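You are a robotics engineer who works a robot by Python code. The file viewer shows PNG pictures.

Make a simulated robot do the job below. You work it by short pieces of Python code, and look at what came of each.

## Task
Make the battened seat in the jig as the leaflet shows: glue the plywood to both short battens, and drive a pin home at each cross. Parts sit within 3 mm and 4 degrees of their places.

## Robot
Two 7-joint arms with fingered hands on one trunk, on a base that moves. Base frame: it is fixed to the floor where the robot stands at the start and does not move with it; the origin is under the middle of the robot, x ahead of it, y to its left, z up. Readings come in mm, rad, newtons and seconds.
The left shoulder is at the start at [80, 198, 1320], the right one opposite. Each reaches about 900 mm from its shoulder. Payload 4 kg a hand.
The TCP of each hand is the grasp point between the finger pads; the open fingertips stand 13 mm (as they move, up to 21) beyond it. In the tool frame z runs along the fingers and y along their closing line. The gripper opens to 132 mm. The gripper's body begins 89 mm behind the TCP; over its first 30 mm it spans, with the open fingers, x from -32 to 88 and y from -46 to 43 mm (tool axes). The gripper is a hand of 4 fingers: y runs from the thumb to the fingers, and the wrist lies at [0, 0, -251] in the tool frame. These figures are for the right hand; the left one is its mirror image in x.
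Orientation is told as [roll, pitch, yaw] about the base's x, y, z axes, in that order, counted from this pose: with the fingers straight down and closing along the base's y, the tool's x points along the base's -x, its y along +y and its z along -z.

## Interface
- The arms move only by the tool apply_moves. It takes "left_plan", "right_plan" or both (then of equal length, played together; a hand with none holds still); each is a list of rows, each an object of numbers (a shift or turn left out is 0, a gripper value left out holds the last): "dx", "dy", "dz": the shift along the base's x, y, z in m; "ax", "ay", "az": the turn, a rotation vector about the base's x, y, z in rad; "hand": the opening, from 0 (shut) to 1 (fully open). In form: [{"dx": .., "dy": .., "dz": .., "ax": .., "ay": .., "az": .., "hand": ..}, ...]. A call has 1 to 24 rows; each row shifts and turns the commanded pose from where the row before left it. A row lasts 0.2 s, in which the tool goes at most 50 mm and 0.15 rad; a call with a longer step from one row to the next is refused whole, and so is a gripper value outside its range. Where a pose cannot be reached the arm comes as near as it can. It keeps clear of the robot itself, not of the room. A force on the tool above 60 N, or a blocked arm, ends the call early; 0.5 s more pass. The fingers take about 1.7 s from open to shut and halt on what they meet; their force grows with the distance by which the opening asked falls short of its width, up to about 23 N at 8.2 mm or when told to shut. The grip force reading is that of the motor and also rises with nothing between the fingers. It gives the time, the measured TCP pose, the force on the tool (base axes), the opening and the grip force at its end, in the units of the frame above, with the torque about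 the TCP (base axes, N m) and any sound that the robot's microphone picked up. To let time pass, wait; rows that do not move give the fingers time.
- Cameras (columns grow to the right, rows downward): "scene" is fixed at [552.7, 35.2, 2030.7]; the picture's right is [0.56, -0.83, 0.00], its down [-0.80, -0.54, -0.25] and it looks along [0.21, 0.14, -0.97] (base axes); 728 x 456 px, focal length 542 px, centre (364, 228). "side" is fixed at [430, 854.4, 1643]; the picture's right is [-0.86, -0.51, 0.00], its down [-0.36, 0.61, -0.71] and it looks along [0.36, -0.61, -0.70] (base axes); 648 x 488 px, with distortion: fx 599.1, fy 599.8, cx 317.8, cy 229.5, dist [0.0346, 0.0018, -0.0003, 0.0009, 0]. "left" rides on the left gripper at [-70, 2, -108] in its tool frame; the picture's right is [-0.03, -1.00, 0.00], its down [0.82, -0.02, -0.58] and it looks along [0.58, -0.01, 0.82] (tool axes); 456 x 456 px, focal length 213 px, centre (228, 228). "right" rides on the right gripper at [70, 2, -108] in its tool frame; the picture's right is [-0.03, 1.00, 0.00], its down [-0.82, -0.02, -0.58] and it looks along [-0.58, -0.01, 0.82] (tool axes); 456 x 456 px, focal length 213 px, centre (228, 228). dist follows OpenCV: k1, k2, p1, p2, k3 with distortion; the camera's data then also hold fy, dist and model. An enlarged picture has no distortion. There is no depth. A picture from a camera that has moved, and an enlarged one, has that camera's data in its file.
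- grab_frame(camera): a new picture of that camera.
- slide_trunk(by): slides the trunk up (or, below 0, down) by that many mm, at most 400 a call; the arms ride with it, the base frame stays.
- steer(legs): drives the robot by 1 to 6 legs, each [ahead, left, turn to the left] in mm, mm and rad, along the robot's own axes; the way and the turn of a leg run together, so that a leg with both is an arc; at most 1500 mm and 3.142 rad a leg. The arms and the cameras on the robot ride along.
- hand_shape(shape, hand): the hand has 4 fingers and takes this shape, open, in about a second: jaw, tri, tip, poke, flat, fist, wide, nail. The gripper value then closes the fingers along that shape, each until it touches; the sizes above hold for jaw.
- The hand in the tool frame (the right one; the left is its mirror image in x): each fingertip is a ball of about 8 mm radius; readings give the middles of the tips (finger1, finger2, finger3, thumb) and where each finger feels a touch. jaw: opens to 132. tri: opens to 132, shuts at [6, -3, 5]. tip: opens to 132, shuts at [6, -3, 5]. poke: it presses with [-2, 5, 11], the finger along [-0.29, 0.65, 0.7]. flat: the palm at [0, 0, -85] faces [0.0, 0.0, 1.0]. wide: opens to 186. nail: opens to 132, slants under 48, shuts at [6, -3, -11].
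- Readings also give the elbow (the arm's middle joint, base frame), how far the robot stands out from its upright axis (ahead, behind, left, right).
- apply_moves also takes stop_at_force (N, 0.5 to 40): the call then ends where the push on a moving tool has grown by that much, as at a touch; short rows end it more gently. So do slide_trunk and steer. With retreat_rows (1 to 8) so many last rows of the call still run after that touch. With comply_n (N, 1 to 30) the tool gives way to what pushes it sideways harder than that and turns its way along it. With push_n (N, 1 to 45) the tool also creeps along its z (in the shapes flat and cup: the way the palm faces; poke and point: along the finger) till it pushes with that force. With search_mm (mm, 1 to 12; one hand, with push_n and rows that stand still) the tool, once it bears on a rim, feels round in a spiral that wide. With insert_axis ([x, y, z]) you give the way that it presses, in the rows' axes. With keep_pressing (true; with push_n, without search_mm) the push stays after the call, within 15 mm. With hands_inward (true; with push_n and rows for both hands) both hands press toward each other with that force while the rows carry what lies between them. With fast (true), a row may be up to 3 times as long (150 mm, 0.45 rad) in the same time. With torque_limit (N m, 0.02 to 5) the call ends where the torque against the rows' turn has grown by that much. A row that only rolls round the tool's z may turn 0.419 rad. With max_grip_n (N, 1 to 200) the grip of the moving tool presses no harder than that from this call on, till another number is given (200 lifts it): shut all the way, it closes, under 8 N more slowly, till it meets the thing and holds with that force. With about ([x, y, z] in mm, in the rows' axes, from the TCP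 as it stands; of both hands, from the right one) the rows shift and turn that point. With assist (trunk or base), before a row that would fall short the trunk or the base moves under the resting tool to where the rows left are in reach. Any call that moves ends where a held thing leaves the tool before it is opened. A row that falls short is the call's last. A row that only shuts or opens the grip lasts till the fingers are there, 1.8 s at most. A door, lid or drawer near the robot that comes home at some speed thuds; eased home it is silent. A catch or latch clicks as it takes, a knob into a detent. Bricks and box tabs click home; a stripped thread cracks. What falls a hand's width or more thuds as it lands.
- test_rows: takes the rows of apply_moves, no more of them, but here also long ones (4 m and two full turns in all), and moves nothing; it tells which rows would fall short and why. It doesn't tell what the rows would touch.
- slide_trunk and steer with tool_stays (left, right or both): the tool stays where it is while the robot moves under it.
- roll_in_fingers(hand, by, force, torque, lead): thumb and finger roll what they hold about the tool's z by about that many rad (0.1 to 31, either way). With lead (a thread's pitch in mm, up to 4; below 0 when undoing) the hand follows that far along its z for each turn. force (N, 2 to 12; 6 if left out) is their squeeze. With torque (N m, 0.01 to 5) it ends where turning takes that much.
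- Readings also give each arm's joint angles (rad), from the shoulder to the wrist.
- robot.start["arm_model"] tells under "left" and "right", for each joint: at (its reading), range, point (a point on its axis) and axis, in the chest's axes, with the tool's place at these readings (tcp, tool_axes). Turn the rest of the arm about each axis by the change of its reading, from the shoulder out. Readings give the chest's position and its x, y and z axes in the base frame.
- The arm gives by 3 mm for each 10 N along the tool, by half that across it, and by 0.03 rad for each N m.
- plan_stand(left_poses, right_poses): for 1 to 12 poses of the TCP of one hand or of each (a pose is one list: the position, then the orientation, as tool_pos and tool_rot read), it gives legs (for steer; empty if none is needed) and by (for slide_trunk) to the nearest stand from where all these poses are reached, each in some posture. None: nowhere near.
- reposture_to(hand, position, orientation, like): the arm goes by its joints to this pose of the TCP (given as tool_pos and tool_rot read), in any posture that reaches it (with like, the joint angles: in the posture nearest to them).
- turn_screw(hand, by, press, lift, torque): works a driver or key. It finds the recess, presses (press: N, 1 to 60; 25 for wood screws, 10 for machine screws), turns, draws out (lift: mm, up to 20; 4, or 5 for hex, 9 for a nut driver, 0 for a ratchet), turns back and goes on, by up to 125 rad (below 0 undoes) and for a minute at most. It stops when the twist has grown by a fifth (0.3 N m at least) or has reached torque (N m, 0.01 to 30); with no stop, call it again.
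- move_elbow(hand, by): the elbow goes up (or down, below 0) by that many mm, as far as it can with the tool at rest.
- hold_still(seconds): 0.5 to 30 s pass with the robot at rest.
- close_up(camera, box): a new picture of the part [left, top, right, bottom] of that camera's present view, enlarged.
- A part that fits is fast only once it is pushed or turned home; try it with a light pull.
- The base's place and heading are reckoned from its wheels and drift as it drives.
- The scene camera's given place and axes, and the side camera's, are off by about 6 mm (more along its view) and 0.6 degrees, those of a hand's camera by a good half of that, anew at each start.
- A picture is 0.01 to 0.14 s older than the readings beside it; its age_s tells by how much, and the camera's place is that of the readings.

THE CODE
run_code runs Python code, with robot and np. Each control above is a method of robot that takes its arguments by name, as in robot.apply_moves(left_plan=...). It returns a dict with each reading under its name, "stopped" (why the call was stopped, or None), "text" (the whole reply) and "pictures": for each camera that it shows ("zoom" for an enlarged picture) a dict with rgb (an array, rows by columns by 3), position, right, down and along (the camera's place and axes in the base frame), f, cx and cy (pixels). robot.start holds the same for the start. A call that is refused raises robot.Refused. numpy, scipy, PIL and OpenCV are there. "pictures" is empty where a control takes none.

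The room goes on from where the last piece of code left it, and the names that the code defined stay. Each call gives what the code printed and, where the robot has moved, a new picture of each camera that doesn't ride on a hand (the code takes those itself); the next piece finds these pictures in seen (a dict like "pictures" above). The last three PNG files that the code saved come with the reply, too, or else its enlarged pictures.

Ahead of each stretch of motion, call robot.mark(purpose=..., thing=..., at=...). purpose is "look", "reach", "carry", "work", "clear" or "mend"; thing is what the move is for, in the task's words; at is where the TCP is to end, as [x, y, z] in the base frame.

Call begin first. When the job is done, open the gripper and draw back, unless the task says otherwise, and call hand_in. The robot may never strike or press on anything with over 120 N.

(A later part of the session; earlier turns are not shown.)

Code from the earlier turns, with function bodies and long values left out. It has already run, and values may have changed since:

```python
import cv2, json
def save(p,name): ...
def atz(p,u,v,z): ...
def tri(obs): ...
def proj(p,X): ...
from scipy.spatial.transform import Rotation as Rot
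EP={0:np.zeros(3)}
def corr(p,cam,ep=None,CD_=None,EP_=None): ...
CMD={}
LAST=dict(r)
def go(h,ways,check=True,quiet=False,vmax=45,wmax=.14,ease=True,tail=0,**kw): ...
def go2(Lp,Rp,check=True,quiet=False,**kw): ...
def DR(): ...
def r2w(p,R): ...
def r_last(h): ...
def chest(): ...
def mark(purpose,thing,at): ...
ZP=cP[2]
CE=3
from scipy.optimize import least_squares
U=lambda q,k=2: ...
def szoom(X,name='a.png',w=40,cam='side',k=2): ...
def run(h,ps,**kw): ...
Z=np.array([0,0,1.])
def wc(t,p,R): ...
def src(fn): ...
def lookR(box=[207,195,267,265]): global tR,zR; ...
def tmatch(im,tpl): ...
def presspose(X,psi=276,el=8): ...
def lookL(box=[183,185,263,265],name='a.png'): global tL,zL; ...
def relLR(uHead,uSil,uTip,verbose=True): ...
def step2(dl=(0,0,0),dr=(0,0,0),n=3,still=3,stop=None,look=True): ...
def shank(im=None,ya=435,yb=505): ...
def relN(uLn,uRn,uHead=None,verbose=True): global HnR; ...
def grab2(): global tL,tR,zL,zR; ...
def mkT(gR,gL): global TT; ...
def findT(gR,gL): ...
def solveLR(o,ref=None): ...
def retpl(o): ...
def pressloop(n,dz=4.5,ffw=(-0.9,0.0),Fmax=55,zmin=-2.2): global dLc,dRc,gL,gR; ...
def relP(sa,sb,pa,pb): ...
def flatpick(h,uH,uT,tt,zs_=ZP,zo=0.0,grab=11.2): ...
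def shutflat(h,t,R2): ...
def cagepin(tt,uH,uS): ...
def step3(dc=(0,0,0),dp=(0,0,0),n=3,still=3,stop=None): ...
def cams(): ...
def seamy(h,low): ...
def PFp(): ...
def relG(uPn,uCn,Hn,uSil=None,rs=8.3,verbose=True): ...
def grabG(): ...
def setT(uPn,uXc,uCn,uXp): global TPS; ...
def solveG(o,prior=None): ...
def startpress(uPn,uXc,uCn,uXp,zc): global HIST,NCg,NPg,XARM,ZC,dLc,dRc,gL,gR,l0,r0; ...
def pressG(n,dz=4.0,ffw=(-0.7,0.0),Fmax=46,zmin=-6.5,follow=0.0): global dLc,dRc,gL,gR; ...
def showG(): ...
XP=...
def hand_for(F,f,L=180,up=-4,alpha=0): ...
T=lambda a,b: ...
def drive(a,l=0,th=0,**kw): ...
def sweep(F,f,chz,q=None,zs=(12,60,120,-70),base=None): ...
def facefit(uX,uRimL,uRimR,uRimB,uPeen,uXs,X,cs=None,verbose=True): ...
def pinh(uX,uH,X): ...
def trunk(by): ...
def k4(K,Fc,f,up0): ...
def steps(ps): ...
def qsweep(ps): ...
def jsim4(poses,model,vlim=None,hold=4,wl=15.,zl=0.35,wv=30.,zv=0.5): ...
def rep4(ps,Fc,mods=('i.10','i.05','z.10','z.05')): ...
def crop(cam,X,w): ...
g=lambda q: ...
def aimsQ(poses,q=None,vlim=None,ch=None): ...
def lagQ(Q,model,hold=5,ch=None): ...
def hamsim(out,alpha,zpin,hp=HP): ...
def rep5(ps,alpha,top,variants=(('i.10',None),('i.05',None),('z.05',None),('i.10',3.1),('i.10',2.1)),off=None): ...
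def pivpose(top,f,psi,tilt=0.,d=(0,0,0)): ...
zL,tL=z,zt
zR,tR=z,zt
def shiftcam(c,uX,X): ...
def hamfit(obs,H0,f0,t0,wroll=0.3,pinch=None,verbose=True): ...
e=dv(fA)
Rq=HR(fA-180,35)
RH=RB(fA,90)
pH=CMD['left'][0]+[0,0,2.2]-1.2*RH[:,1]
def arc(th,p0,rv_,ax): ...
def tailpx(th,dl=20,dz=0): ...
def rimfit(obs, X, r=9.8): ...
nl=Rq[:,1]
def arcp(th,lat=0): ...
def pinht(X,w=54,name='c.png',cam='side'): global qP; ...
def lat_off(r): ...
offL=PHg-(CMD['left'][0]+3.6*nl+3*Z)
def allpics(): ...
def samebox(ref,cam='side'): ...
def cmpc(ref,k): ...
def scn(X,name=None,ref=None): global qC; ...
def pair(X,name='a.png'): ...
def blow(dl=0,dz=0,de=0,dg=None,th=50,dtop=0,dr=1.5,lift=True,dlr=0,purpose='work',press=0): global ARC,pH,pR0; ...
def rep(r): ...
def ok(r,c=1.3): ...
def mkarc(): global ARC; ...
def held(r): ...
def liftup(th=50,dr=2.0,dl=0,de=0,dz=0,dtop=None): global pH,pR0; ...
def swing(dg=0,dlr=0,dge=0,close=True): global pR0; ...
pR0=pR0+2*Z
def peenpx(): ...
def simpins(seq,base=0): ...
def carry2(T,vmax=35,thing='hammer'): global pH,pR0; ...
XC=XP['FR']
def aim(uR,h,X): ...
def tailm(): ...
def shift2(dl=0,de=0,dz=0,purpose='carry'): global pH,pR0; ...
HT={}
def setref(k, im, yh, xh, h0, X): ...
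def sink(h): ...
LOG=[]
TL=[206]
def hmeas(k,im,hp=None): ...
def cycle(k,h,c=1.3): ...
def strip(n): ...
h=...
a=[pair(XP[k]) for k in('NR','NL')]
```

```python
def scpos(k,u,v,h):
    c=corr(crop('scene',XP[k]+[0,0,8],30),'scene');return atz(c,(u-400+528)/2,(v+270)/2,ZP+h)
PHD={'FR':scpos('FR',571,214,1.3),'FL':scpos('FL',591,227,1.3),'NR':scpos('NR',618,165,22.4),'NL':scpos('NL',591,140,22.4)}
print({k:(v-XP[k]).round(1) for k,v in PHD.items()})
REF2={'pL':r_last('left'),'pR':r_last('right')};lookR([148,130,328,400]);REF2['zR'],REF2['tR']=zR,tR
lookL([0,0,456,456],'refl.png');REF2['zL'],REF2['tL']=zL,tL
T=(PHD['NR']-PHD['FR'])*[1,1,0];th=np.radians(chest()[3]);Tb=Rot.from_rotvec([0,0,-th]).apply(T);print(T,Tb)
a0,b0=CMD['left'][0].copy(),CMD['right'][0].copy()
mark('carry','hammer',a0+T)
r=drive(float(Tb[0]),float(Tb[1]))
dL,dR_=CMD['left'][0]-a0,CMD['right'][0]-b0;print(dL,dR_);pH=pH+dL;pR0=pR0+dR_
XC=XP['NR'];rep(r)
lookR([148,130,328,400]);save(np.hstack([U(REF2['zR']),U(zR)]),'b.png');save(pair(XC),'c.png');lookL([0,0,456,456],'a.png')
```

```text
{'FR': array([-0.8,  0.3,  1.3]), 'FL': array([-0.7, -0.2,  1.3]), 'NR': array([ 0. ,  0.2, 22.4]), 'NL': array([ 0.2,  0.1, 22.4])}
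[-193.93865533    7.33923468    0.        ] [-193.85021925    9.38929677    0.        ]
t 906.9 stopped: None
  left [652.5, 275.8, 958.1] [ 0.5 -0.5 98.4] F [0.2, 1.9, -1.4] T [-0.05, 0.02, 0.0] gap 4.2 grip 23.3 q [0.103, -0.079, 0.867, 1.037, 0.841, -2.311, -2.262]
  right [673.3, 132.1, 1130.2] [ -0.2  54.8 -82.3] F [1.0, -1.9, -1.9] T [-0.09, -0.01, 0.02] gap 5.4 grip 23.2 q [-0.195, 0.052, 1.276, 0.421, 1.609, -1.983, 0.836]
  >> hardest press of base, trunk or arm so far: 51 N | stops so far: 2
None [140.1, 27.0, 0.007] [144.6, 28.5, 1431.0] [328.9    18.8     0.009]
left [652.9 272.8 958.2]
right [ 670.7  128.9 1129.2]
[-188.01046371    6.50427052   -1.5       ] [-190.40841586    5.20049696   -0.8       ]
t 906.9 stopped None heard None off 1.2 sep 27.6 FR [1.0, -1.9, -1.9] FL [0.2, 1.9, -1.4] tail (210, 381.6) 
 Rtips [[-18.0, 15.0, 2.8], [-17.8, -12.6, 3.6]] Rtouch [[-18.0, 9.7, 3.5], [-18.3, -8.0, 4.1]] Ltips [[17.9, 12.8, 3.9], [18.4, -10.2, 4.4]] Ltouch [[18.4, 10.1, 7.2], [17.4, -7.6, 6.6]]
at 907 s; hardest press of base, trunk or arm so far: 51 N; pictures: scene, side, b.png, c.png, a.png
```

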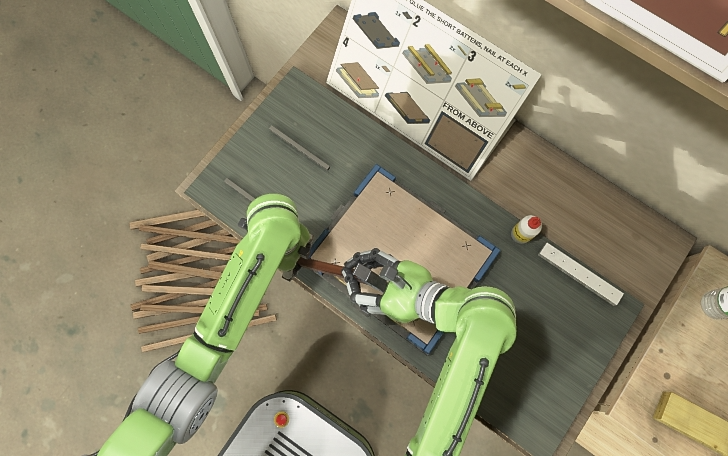

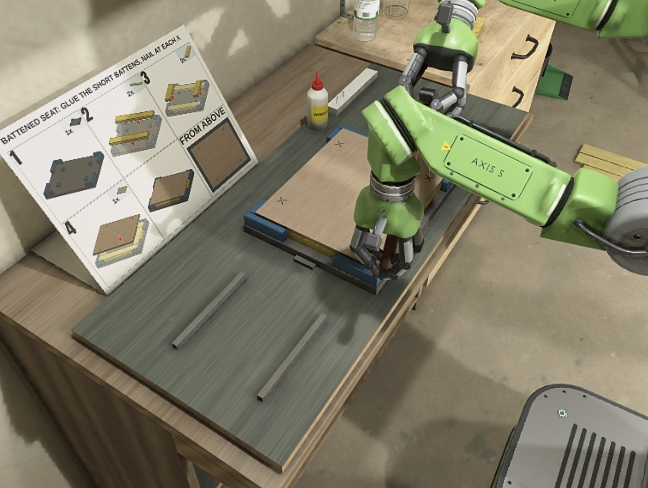

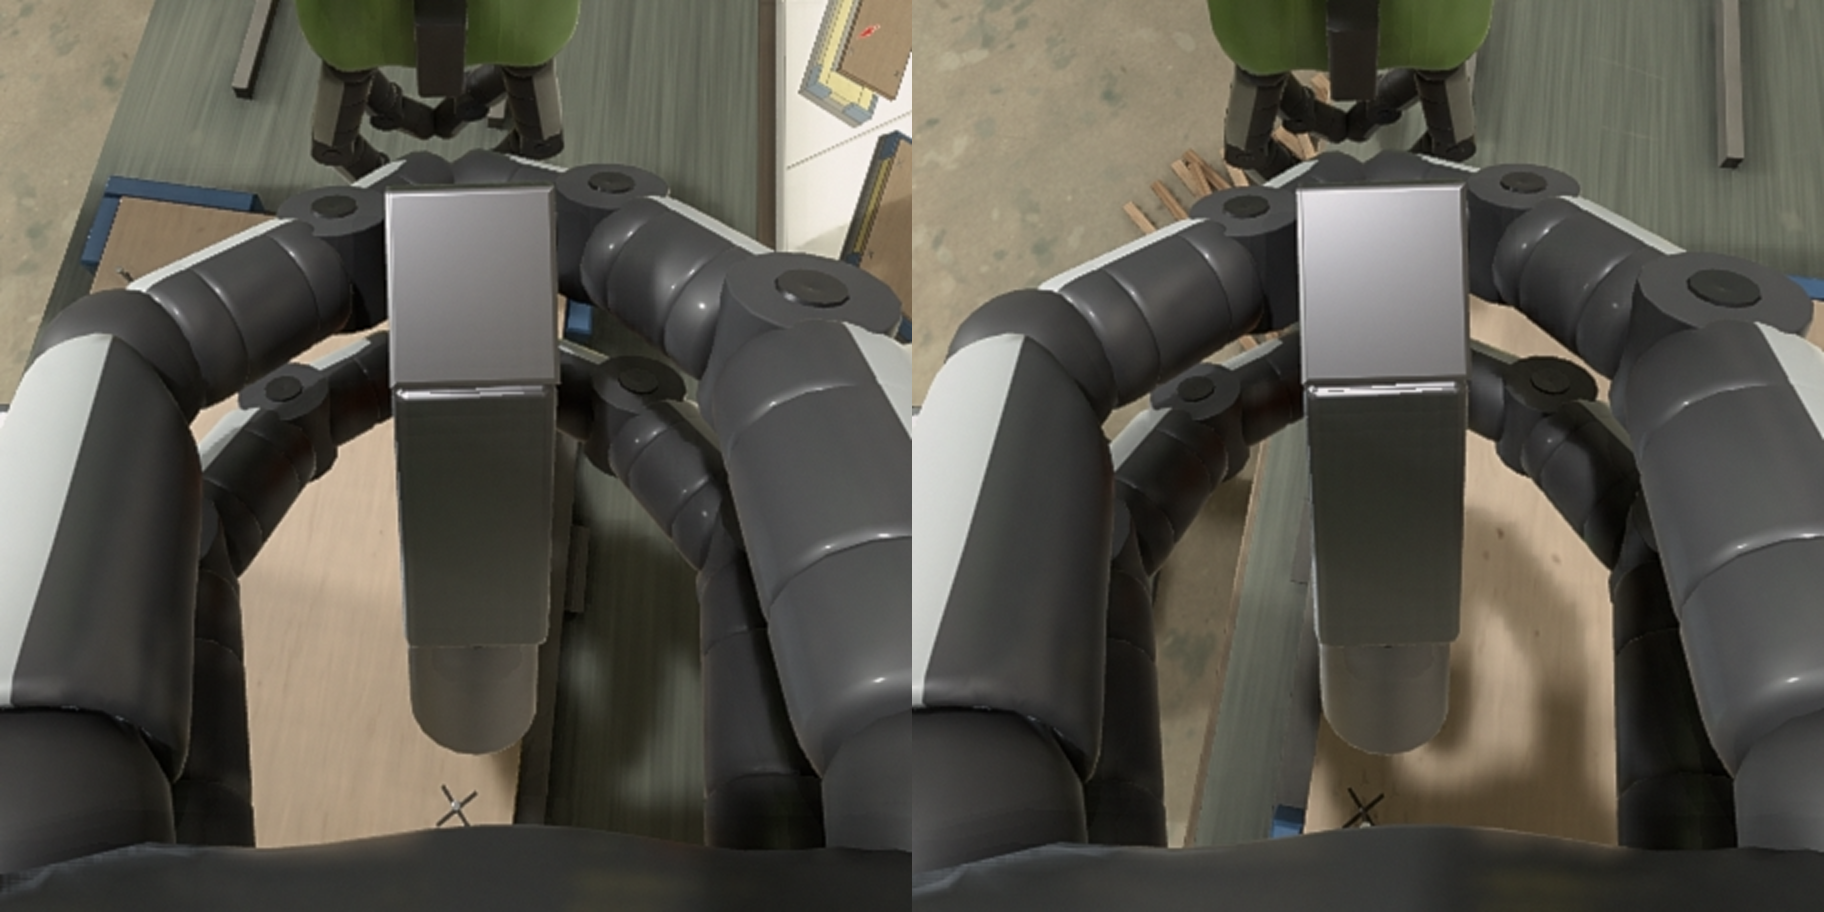

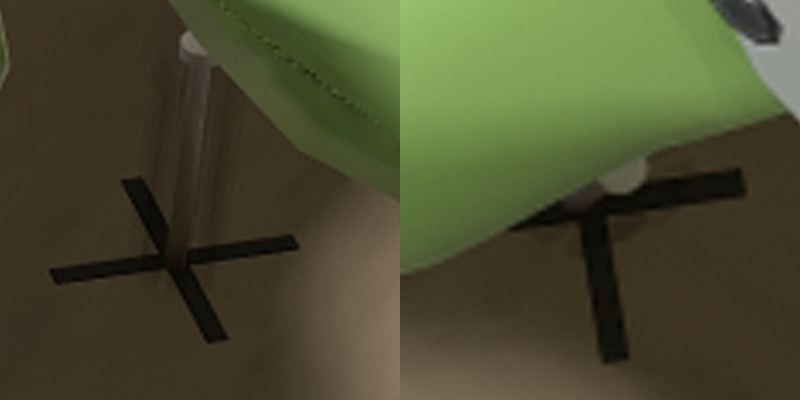

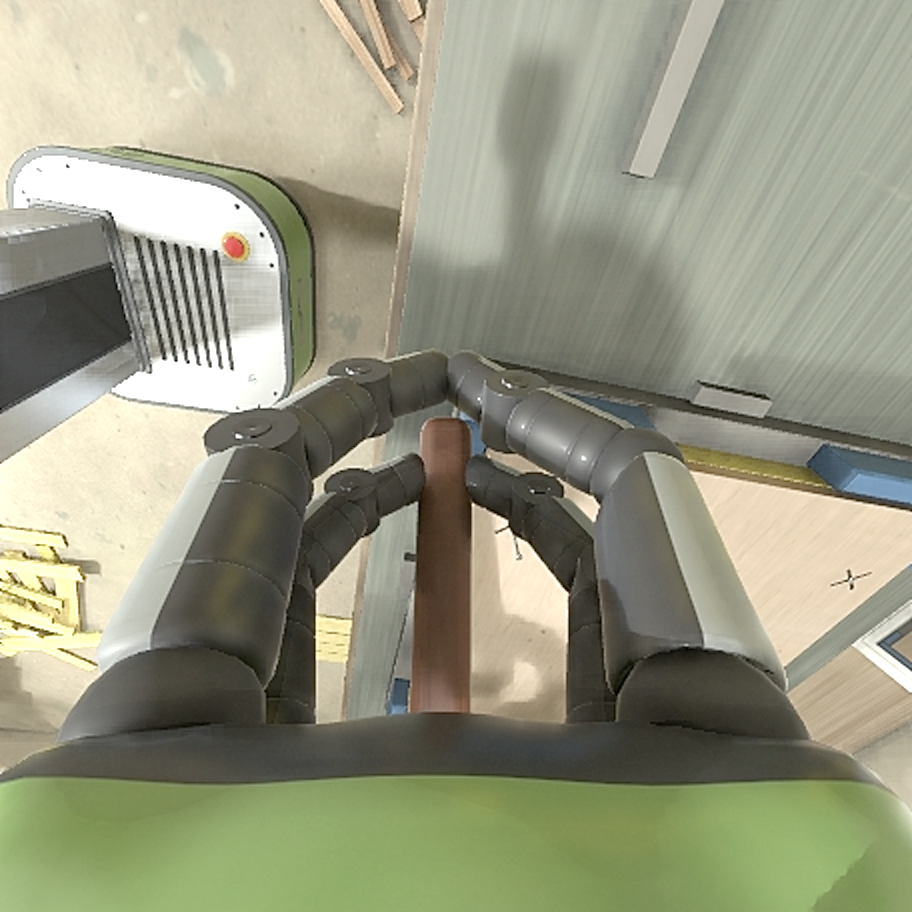

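```python
dm=np.array([-188.8,8.2,0.])
pH=pH-dL+dm;pR0=pR0-dR_+dm;CMD['left']=(a0+dm,CMD['left'][1]);CMD['right']=(b0+dm,CMD['right'][1])
c0=wc(REF2['tR'],*REF2['pR']);c1=wc(tR,*r_last('right'))
A0=atz(c0,457/2,805/2,ZP+1.3);A1=atz(c1,453/2,807/2,ZP)+(PHD['NR']-XP['NR'])*[1,1,0]
print('pin by right cam: FR',(A0-PHD['FR']).round(1),'NR',(A1-PHD['NR']).round(1))
p0,R0_=REF2['pL'];p1,R1_=r_last('left');L1=p1+R1_@(R0_.T@(A0-p0));d=L1-A1;print('landing-pin lat %.1f along %.1f'%(d@nl,d@e))
print(pH,pR0,CMD['right'][0]-pR0)
```

```text
pin by right cam: FR [1.2 0.2 0. ] NR [  2.5  -1.9 -22.4]
landing-pin lat 4.9 along -0.7
[652.15219309 274.54058774 959.6925554 ] [683.01838607  55.96589595 969.25747922] [-10.706361    75.95919052 160.74104031]
at 907 s; hardest press of base, trunk or arm so far: 51 N; pictures: none, as the robot has not moved
```

```python
mkarc();T=-2.3*nl+21.1*Z
ts=[44,33,22,12,5,1.5,0.1];ws=[.3,.7,1,1,1,1,1]
Rp=[(ARC(t,2.4)+w*T,Rq) for t,w in zip(ts,ws)];Lp=[(pH+w*T,RH) for w in ws]
mark('carry','hammer',Rp[-1][0])
r=go2(Lp+[Lp[-1]],Rp+[Rp[-1]]);pH=pH+T;pR0=pR0+T
lookR([128,110,348,330]);lookL([193,195,253,255],'a.png');q2=szoom(XC+[0,0,22],'c.png',w=70)
```

```text
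t 908.7 stopped: None
  left [648.6, 275.6, 980.3] [ 0.4 -0.6 98.3] F [0.3, -0.4, -1.7] T [0.12, 0.03, 0.03] gap 4.2 grip 23.3 q [0.103, -0.108, 0.942, 1.037, 0.892, -2.389, -2.206]
  right [679.4, 56.3, 991.7] [  0.   55.2 -82. ] F [0.3, 0.7, 0.7] T [0.05, 0.01, 0.02] gap 5.4 grip 22.8 q [-0.04, 0.145, 0.922, 0.367, 1.569, -1.904, 0.443]
  >> left joints allow a turn about the tool's z of: [0.873, -5.411] | right joints allow a turn about the tool's z of: [2.618, -3.665] | hardest press of base, trunk or arm so far: 51 N | stops so far: 2
   left read-cmd [-4.4 -2.2 -0.5] meanF None touch [None, [17.9, 10.1, 6.7], [18.8, -7.9, 7.5], None]
   right read-cmd [-3.7 -5.2  0.9] meanF None touch [None, [-18.1, 9.7, 3.8], [-18.5, -7.9, 4.1], None]
at 909 s; hardest press of base, trunk or arm so far: 51 N; pictures: scene, side, b.png, a.png, c.png
```

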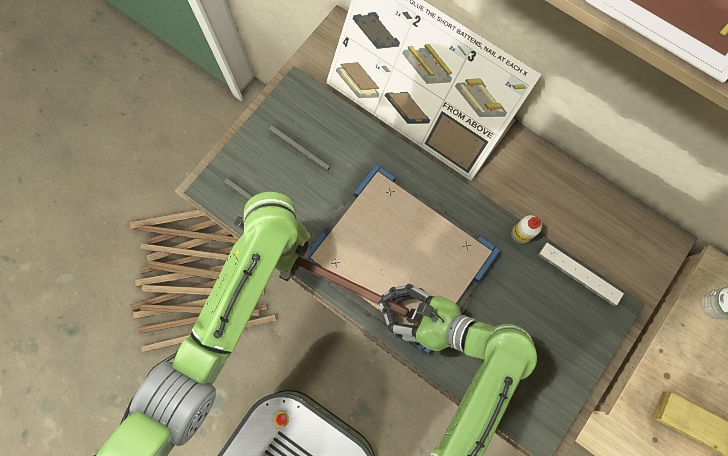

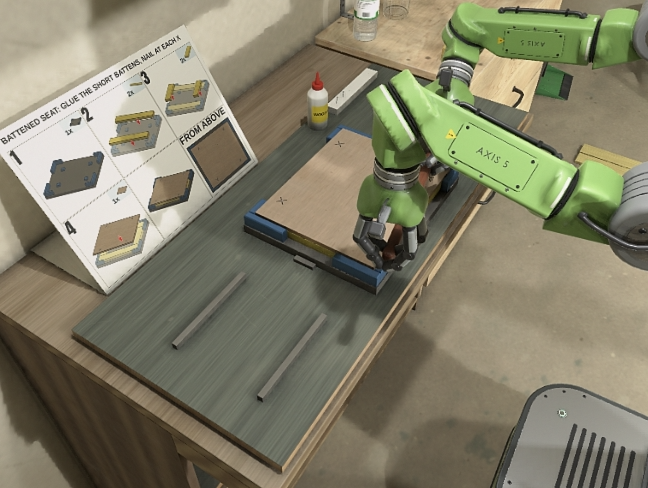

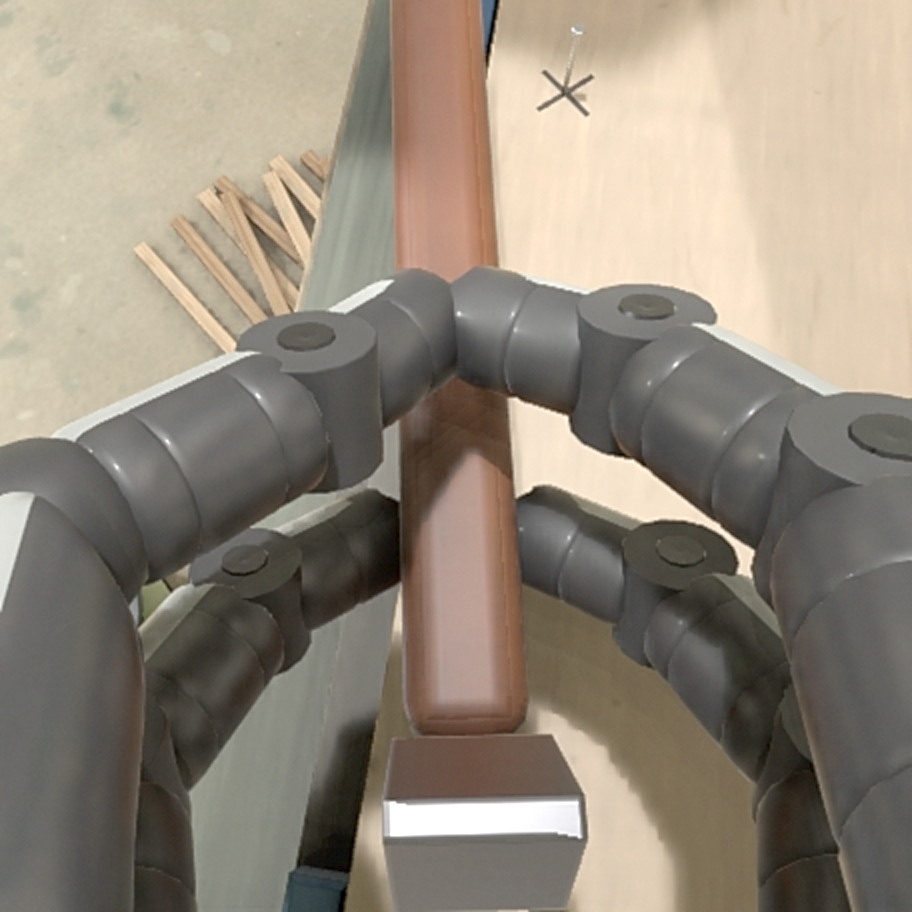

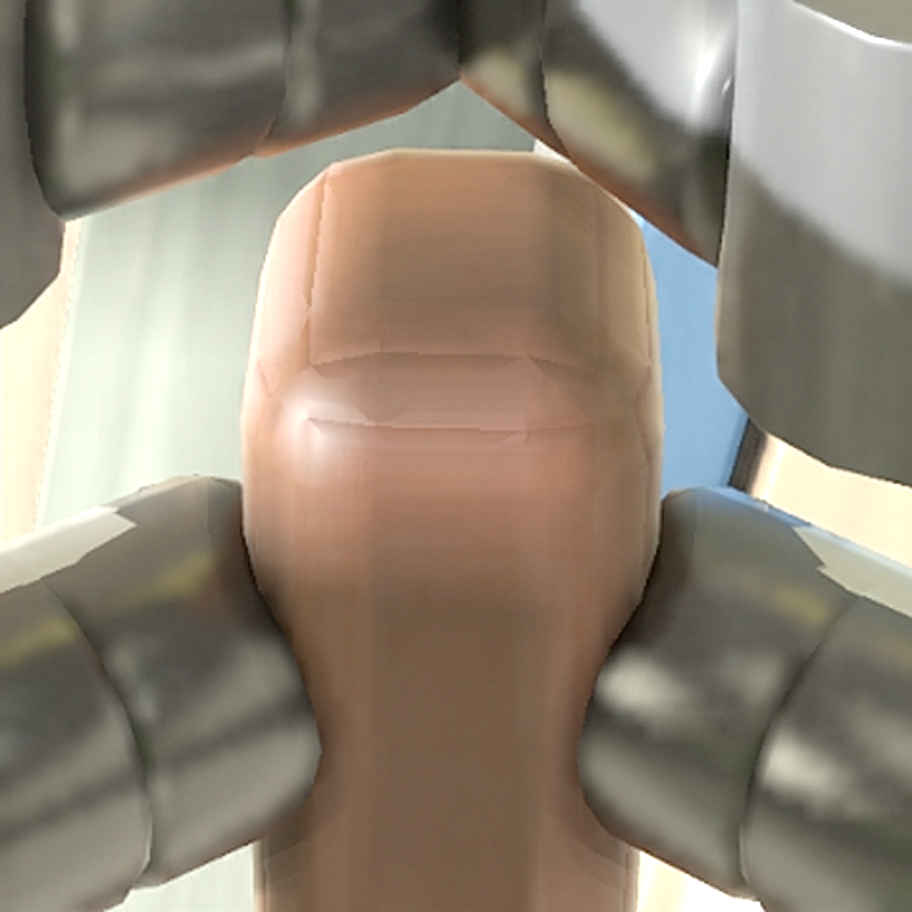

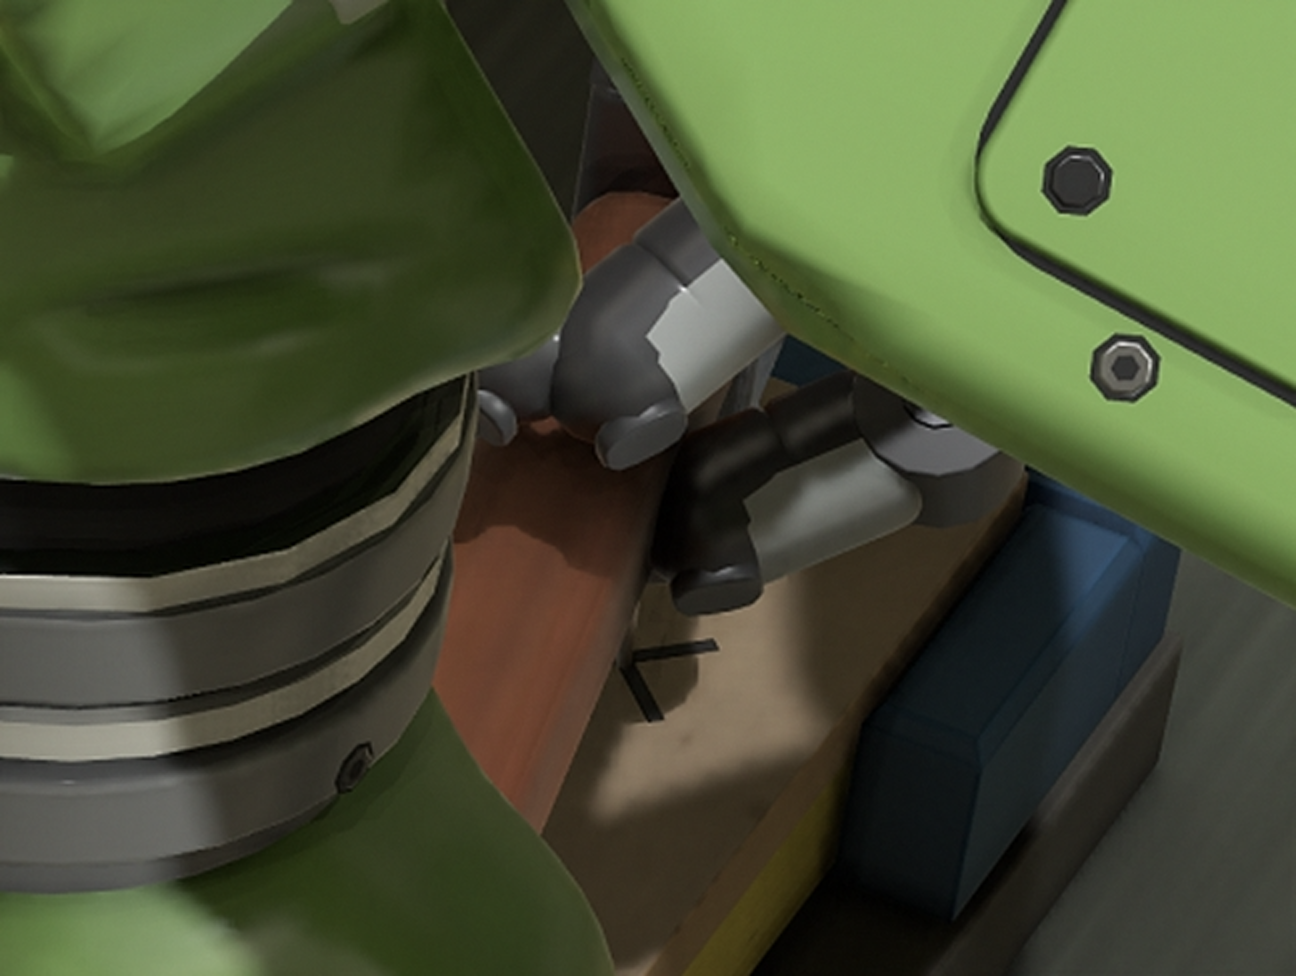

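```python
c1=shiftcam(wc(tR,*r_last('right')),(566,93),XP['NL'])
print('peen-pin',(atz(c1,485/2,820/2,ZP+22.4+83.1)-PHD['NR']).round(1))
mark('mend','hammer',pH-4*Z)
r=run('left',[(pH,RH,0.24),(pH-4*Z,RH,0.24),(pH-4*Z,RH,0.24)]);pH=pH-4*Z
lookL([128,110,348,330],'a.png');q2=szoom(pH+offL,'c.png',w=70);zs=szoom(pH+offL,'b.png',w=60,cam='scene')
```

```text
peen-pin [-1.2  7.4 83.1]
t 910.1 stopped: None
  left [650.8, 273.9, 976.2] [ 0.4 -0.5 98.3] F [0.3, 0.9, 0.9] T [-0.02, 0.01, 0.05] gap 31.6 grip 0.0 q [0.103, -0.101, 0.929, 1.035, 0.883, -2.374, -2.217]
  >> left joints allow a turn about the tool's z of: [0.873, -5.411] | hardest press of base, trunk or arm so far: 51 N | stops so far: 2
 tips [[-18.1, 24.9, 5.1], [18.3, 24.7, 4.5], [16.9, -24.0, 5.6], [-18.1, -23.5, 5.1]] touch None meanF None
at 911 s; hardest press of base, trunk or arm so far: 51 N; pictures: scene, side, a.png, c.png, b.png
```

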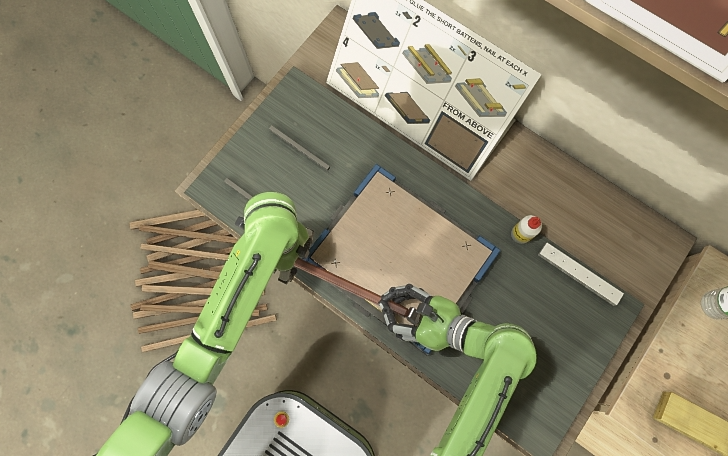

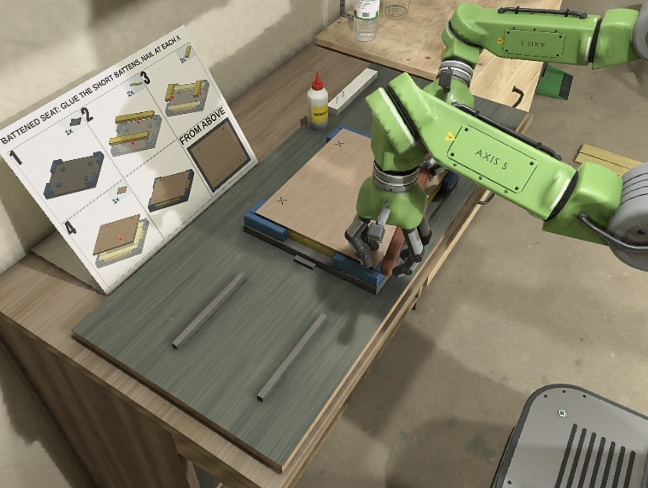

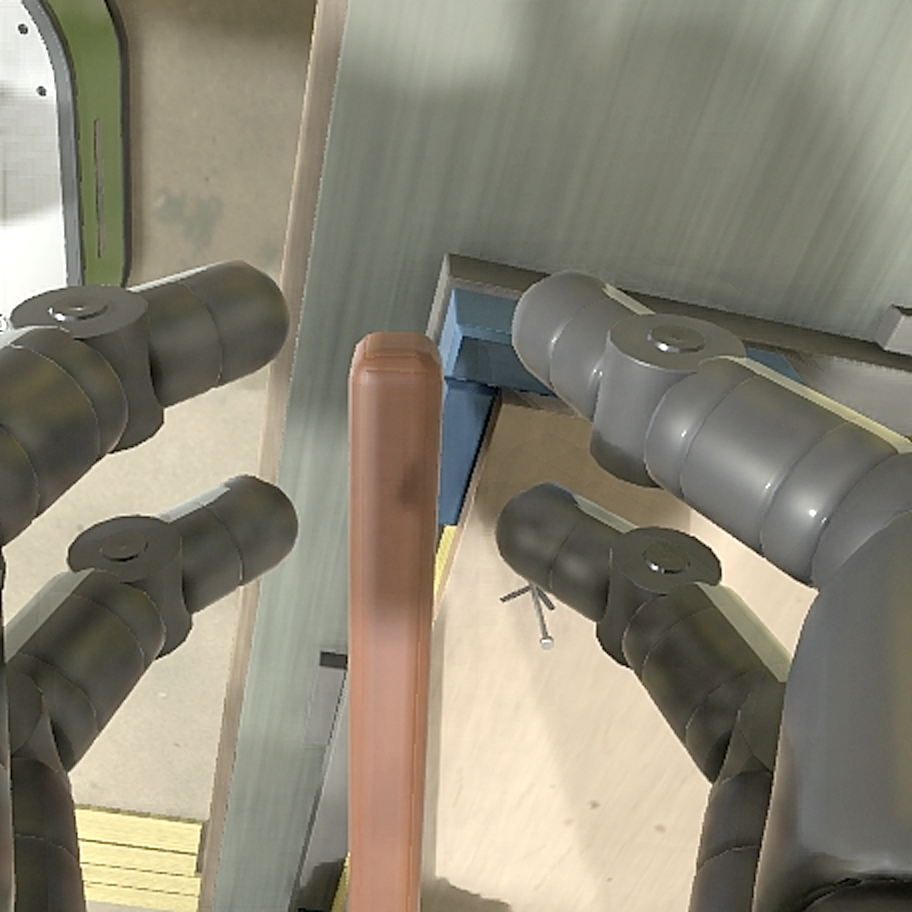

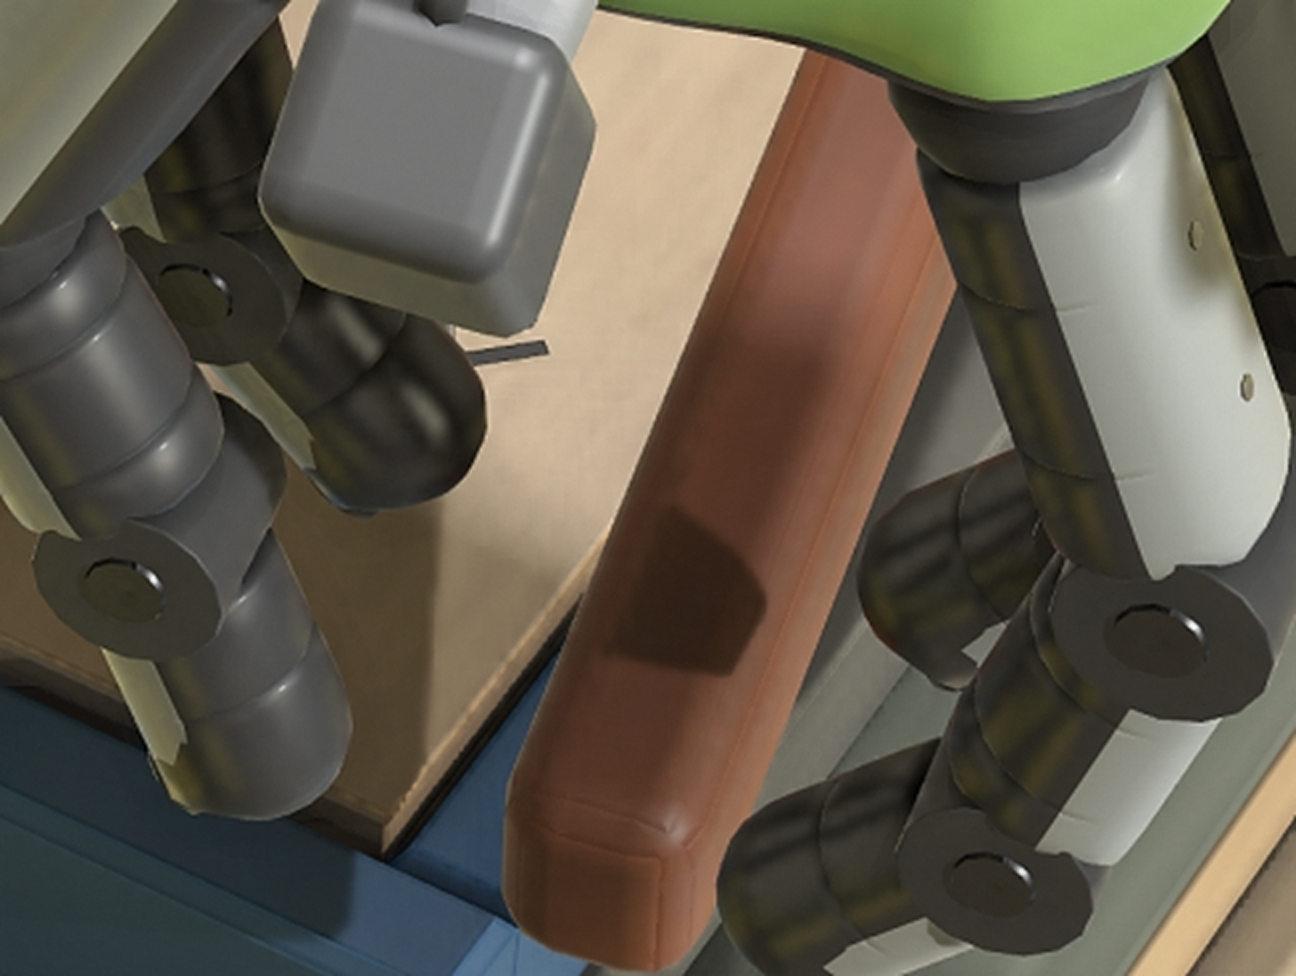

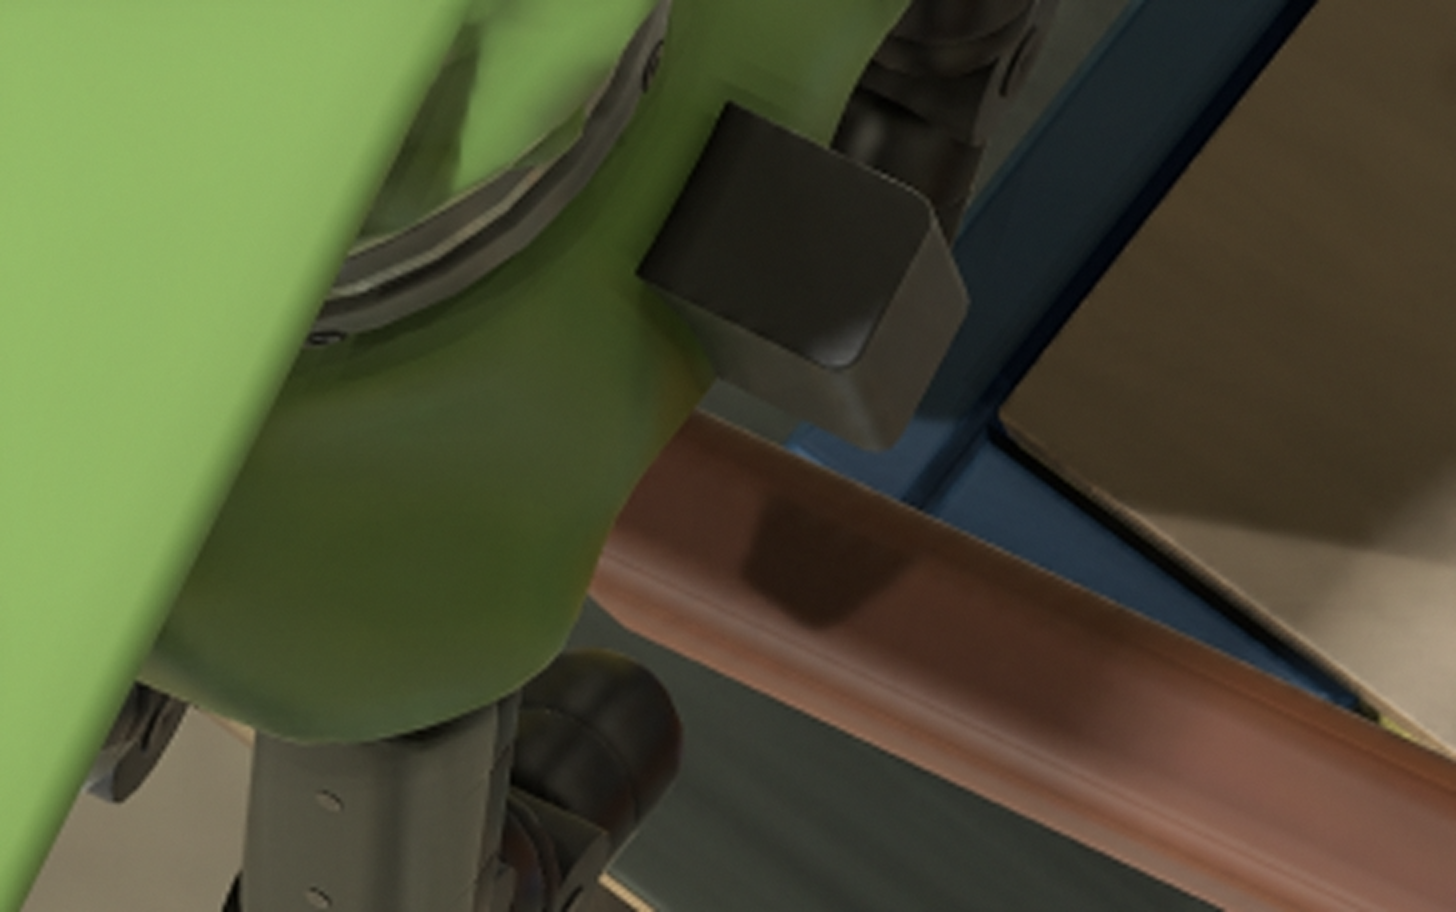

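```python
pL,RL=r_last('left');cL=wc(tL,pL,RL);cS=corr(q2,'side')
tips=np.array(LAST['left_fingertips'])
for t_ in tips: print(t_,(proj(cS,pL+RL@t_)*2).round(),(proj(cL,pL+RL@t_)*2).round())
# shift the side camera so that the tips fit
obsT=[(2,(400,412)),(1,(950,588)),(3,(255,722)),(0,(815,893))]
s=least_squares(lambda x:np.concatenate([proj(cS,pL+RL@tips[i]+x[0]*np.array(cS['right'])+x[1]*np.array(cS['down']))*2-u for i,u in obsT]),[0,0]);print(s.x,s.fun.round())
cS2=dict(cS);cS2['position']=np.array(cS['position'])-s.x[0]*np.array(cS['right'])-s.x[1]*np.array(cS['down'])
X,res=tri([(cS2,592/2,905/2),(cL,397/2,350/2)]);print(X,res,RL.T@(X-pL))
r=robot.grab_frame(camera='right');lookR([128,110,348,330]);print(LAST['right_touch'],LAST['right_fingertips'],LAST['right_contact_force'])
q2=szoom(XC+[0,0,22],'c.png',w=70);zs=szoom(XC+[0,0,22],'a.png',w=60,cam='scene')
```

```text
[-18.1  24.9   5.1] [835. 841.] [229. 309.]
[18.3 24.7  4.5] [961. 527.] [250. 518.]
[ 16.9 -24.    5.6] [388. 389.] [545. 513.]
[-18.1 -23.5   5.1] [259. 675.] [571. 318.]
[-0.48116718  3.71868937] [-18.  22.   5. -15.  -2.  -1.  14.  -5.]
[647.36338722 264.70926768 933.86786634] [0.3684358401449364, 0.36843584014504266] [ 5.84245559  0.86206278 42.29381826]
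[None, [-17.9, 11.0, 3.8], [-18.2, -8.5, 4.1], None] [[17.6, 5.0, 4.2], [-18.0, 15.0, 2.8], [-17.8, -12.6, 3.6], [18.1, -5.2, 3.1]] [0.6, 0.2, -2.9]
at 911 s; hardest press of base, trunk or arm so far: 51 N; pictures: b.png, c.png, a.png
```

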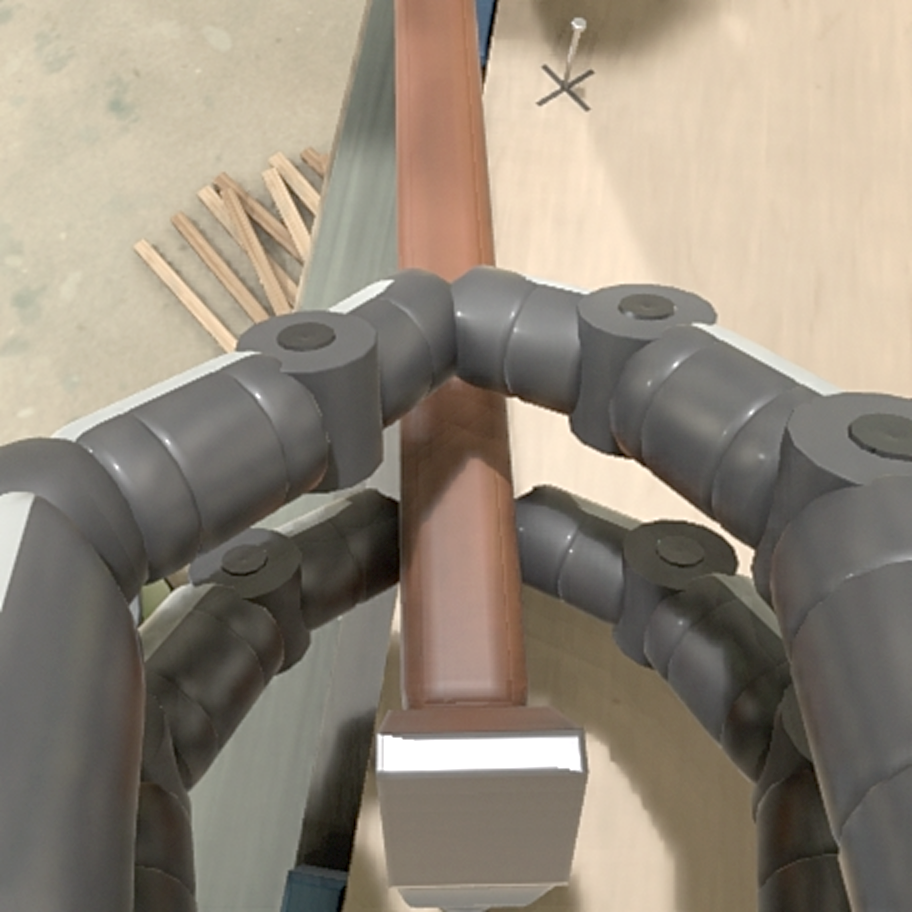

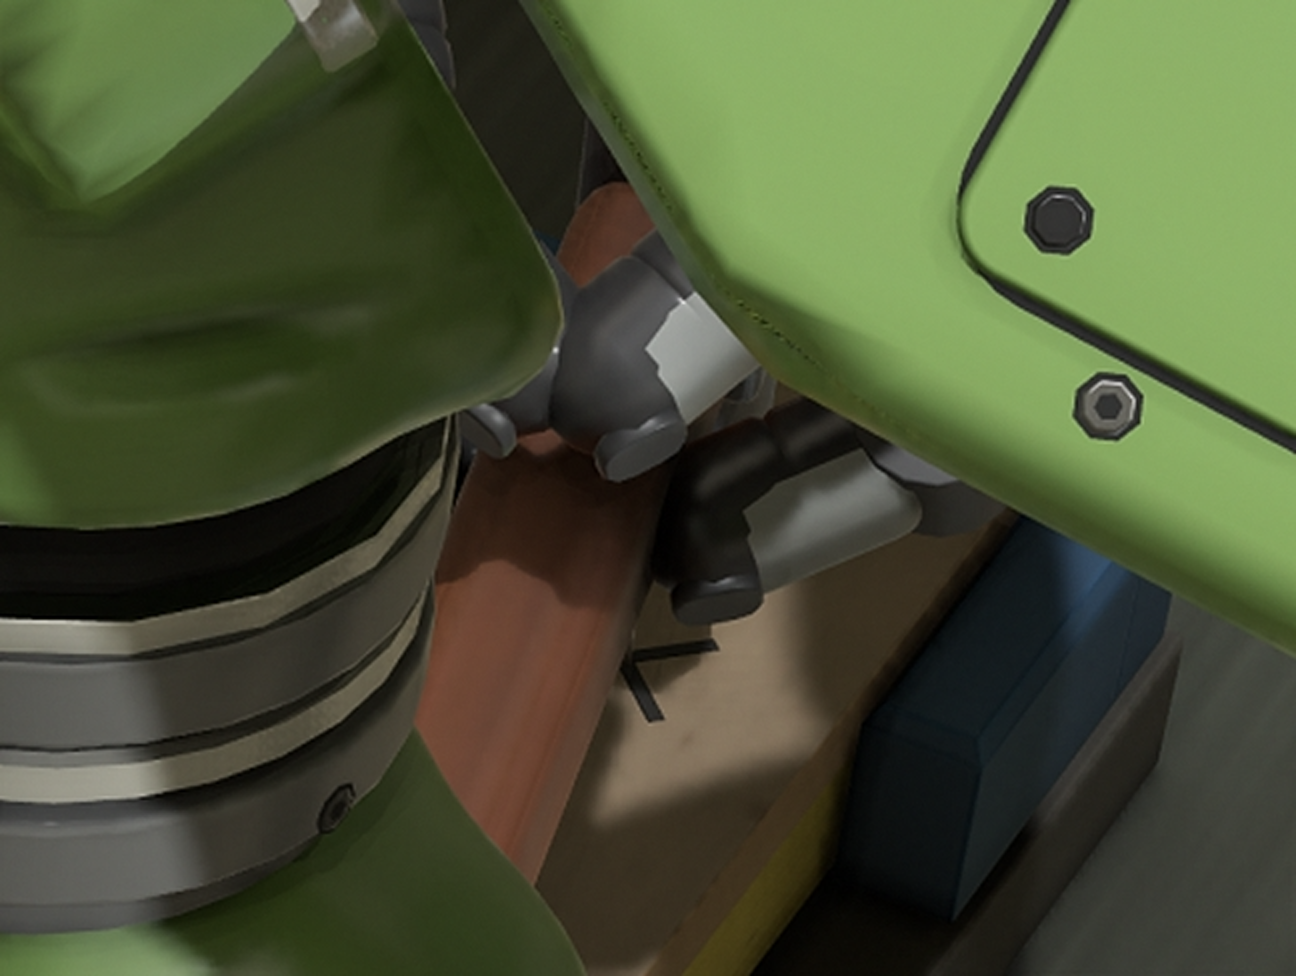

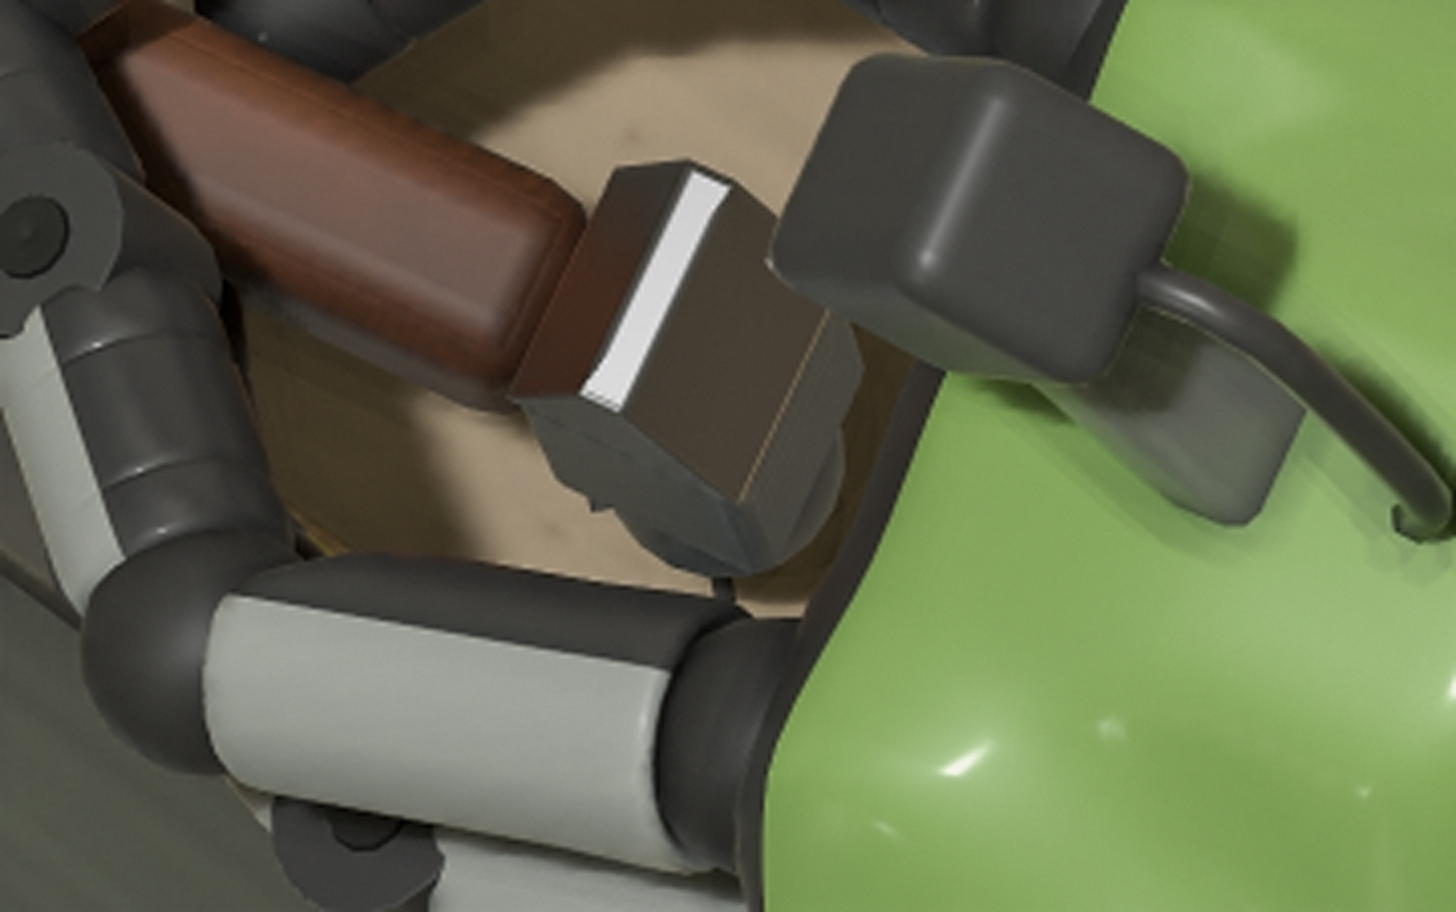

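```python
pH1=pH+RH@np.array([3.5,0.5,32.])
mark('mend','hammer',pH1)
r=go('left',[(pH1,RH)],vmax=16,tail=1)
lookL([128,110,348,330],'a.png');q2=szoom(pH1+offL,'c.png',w=70);lookL([193,195,253,255],'b.png')
```

```text
t 912.7 stopped: None
  left [650.2, 272.0, 944.7] [ 0.3 -0.5 98.4] F [-0.7, -0.2, 0.8] T [0.01, 0.02, 0.01] gap 31.6 grip 0.0 q [0.098, -0.082, 0.834, 1.044, 0.805, -2.257, -2.29]
  >> left joints allow a turn about the tool's z of: [0.698, -5.585] | hardest press of base, trunk or arm so far: 51 N | stops so far: 2
  cmd [649.9 270.7 944.8] read-cmd [-2.8 -2.3 -0.1] cam-cmd [-2.5 -2.   0.2] [0.54 0.33 0.61] meanF None
at 913 s; hardest press of base, trunk or arm so far: 51 N; pictures: scene, side, a.png, c.png, b.png
```

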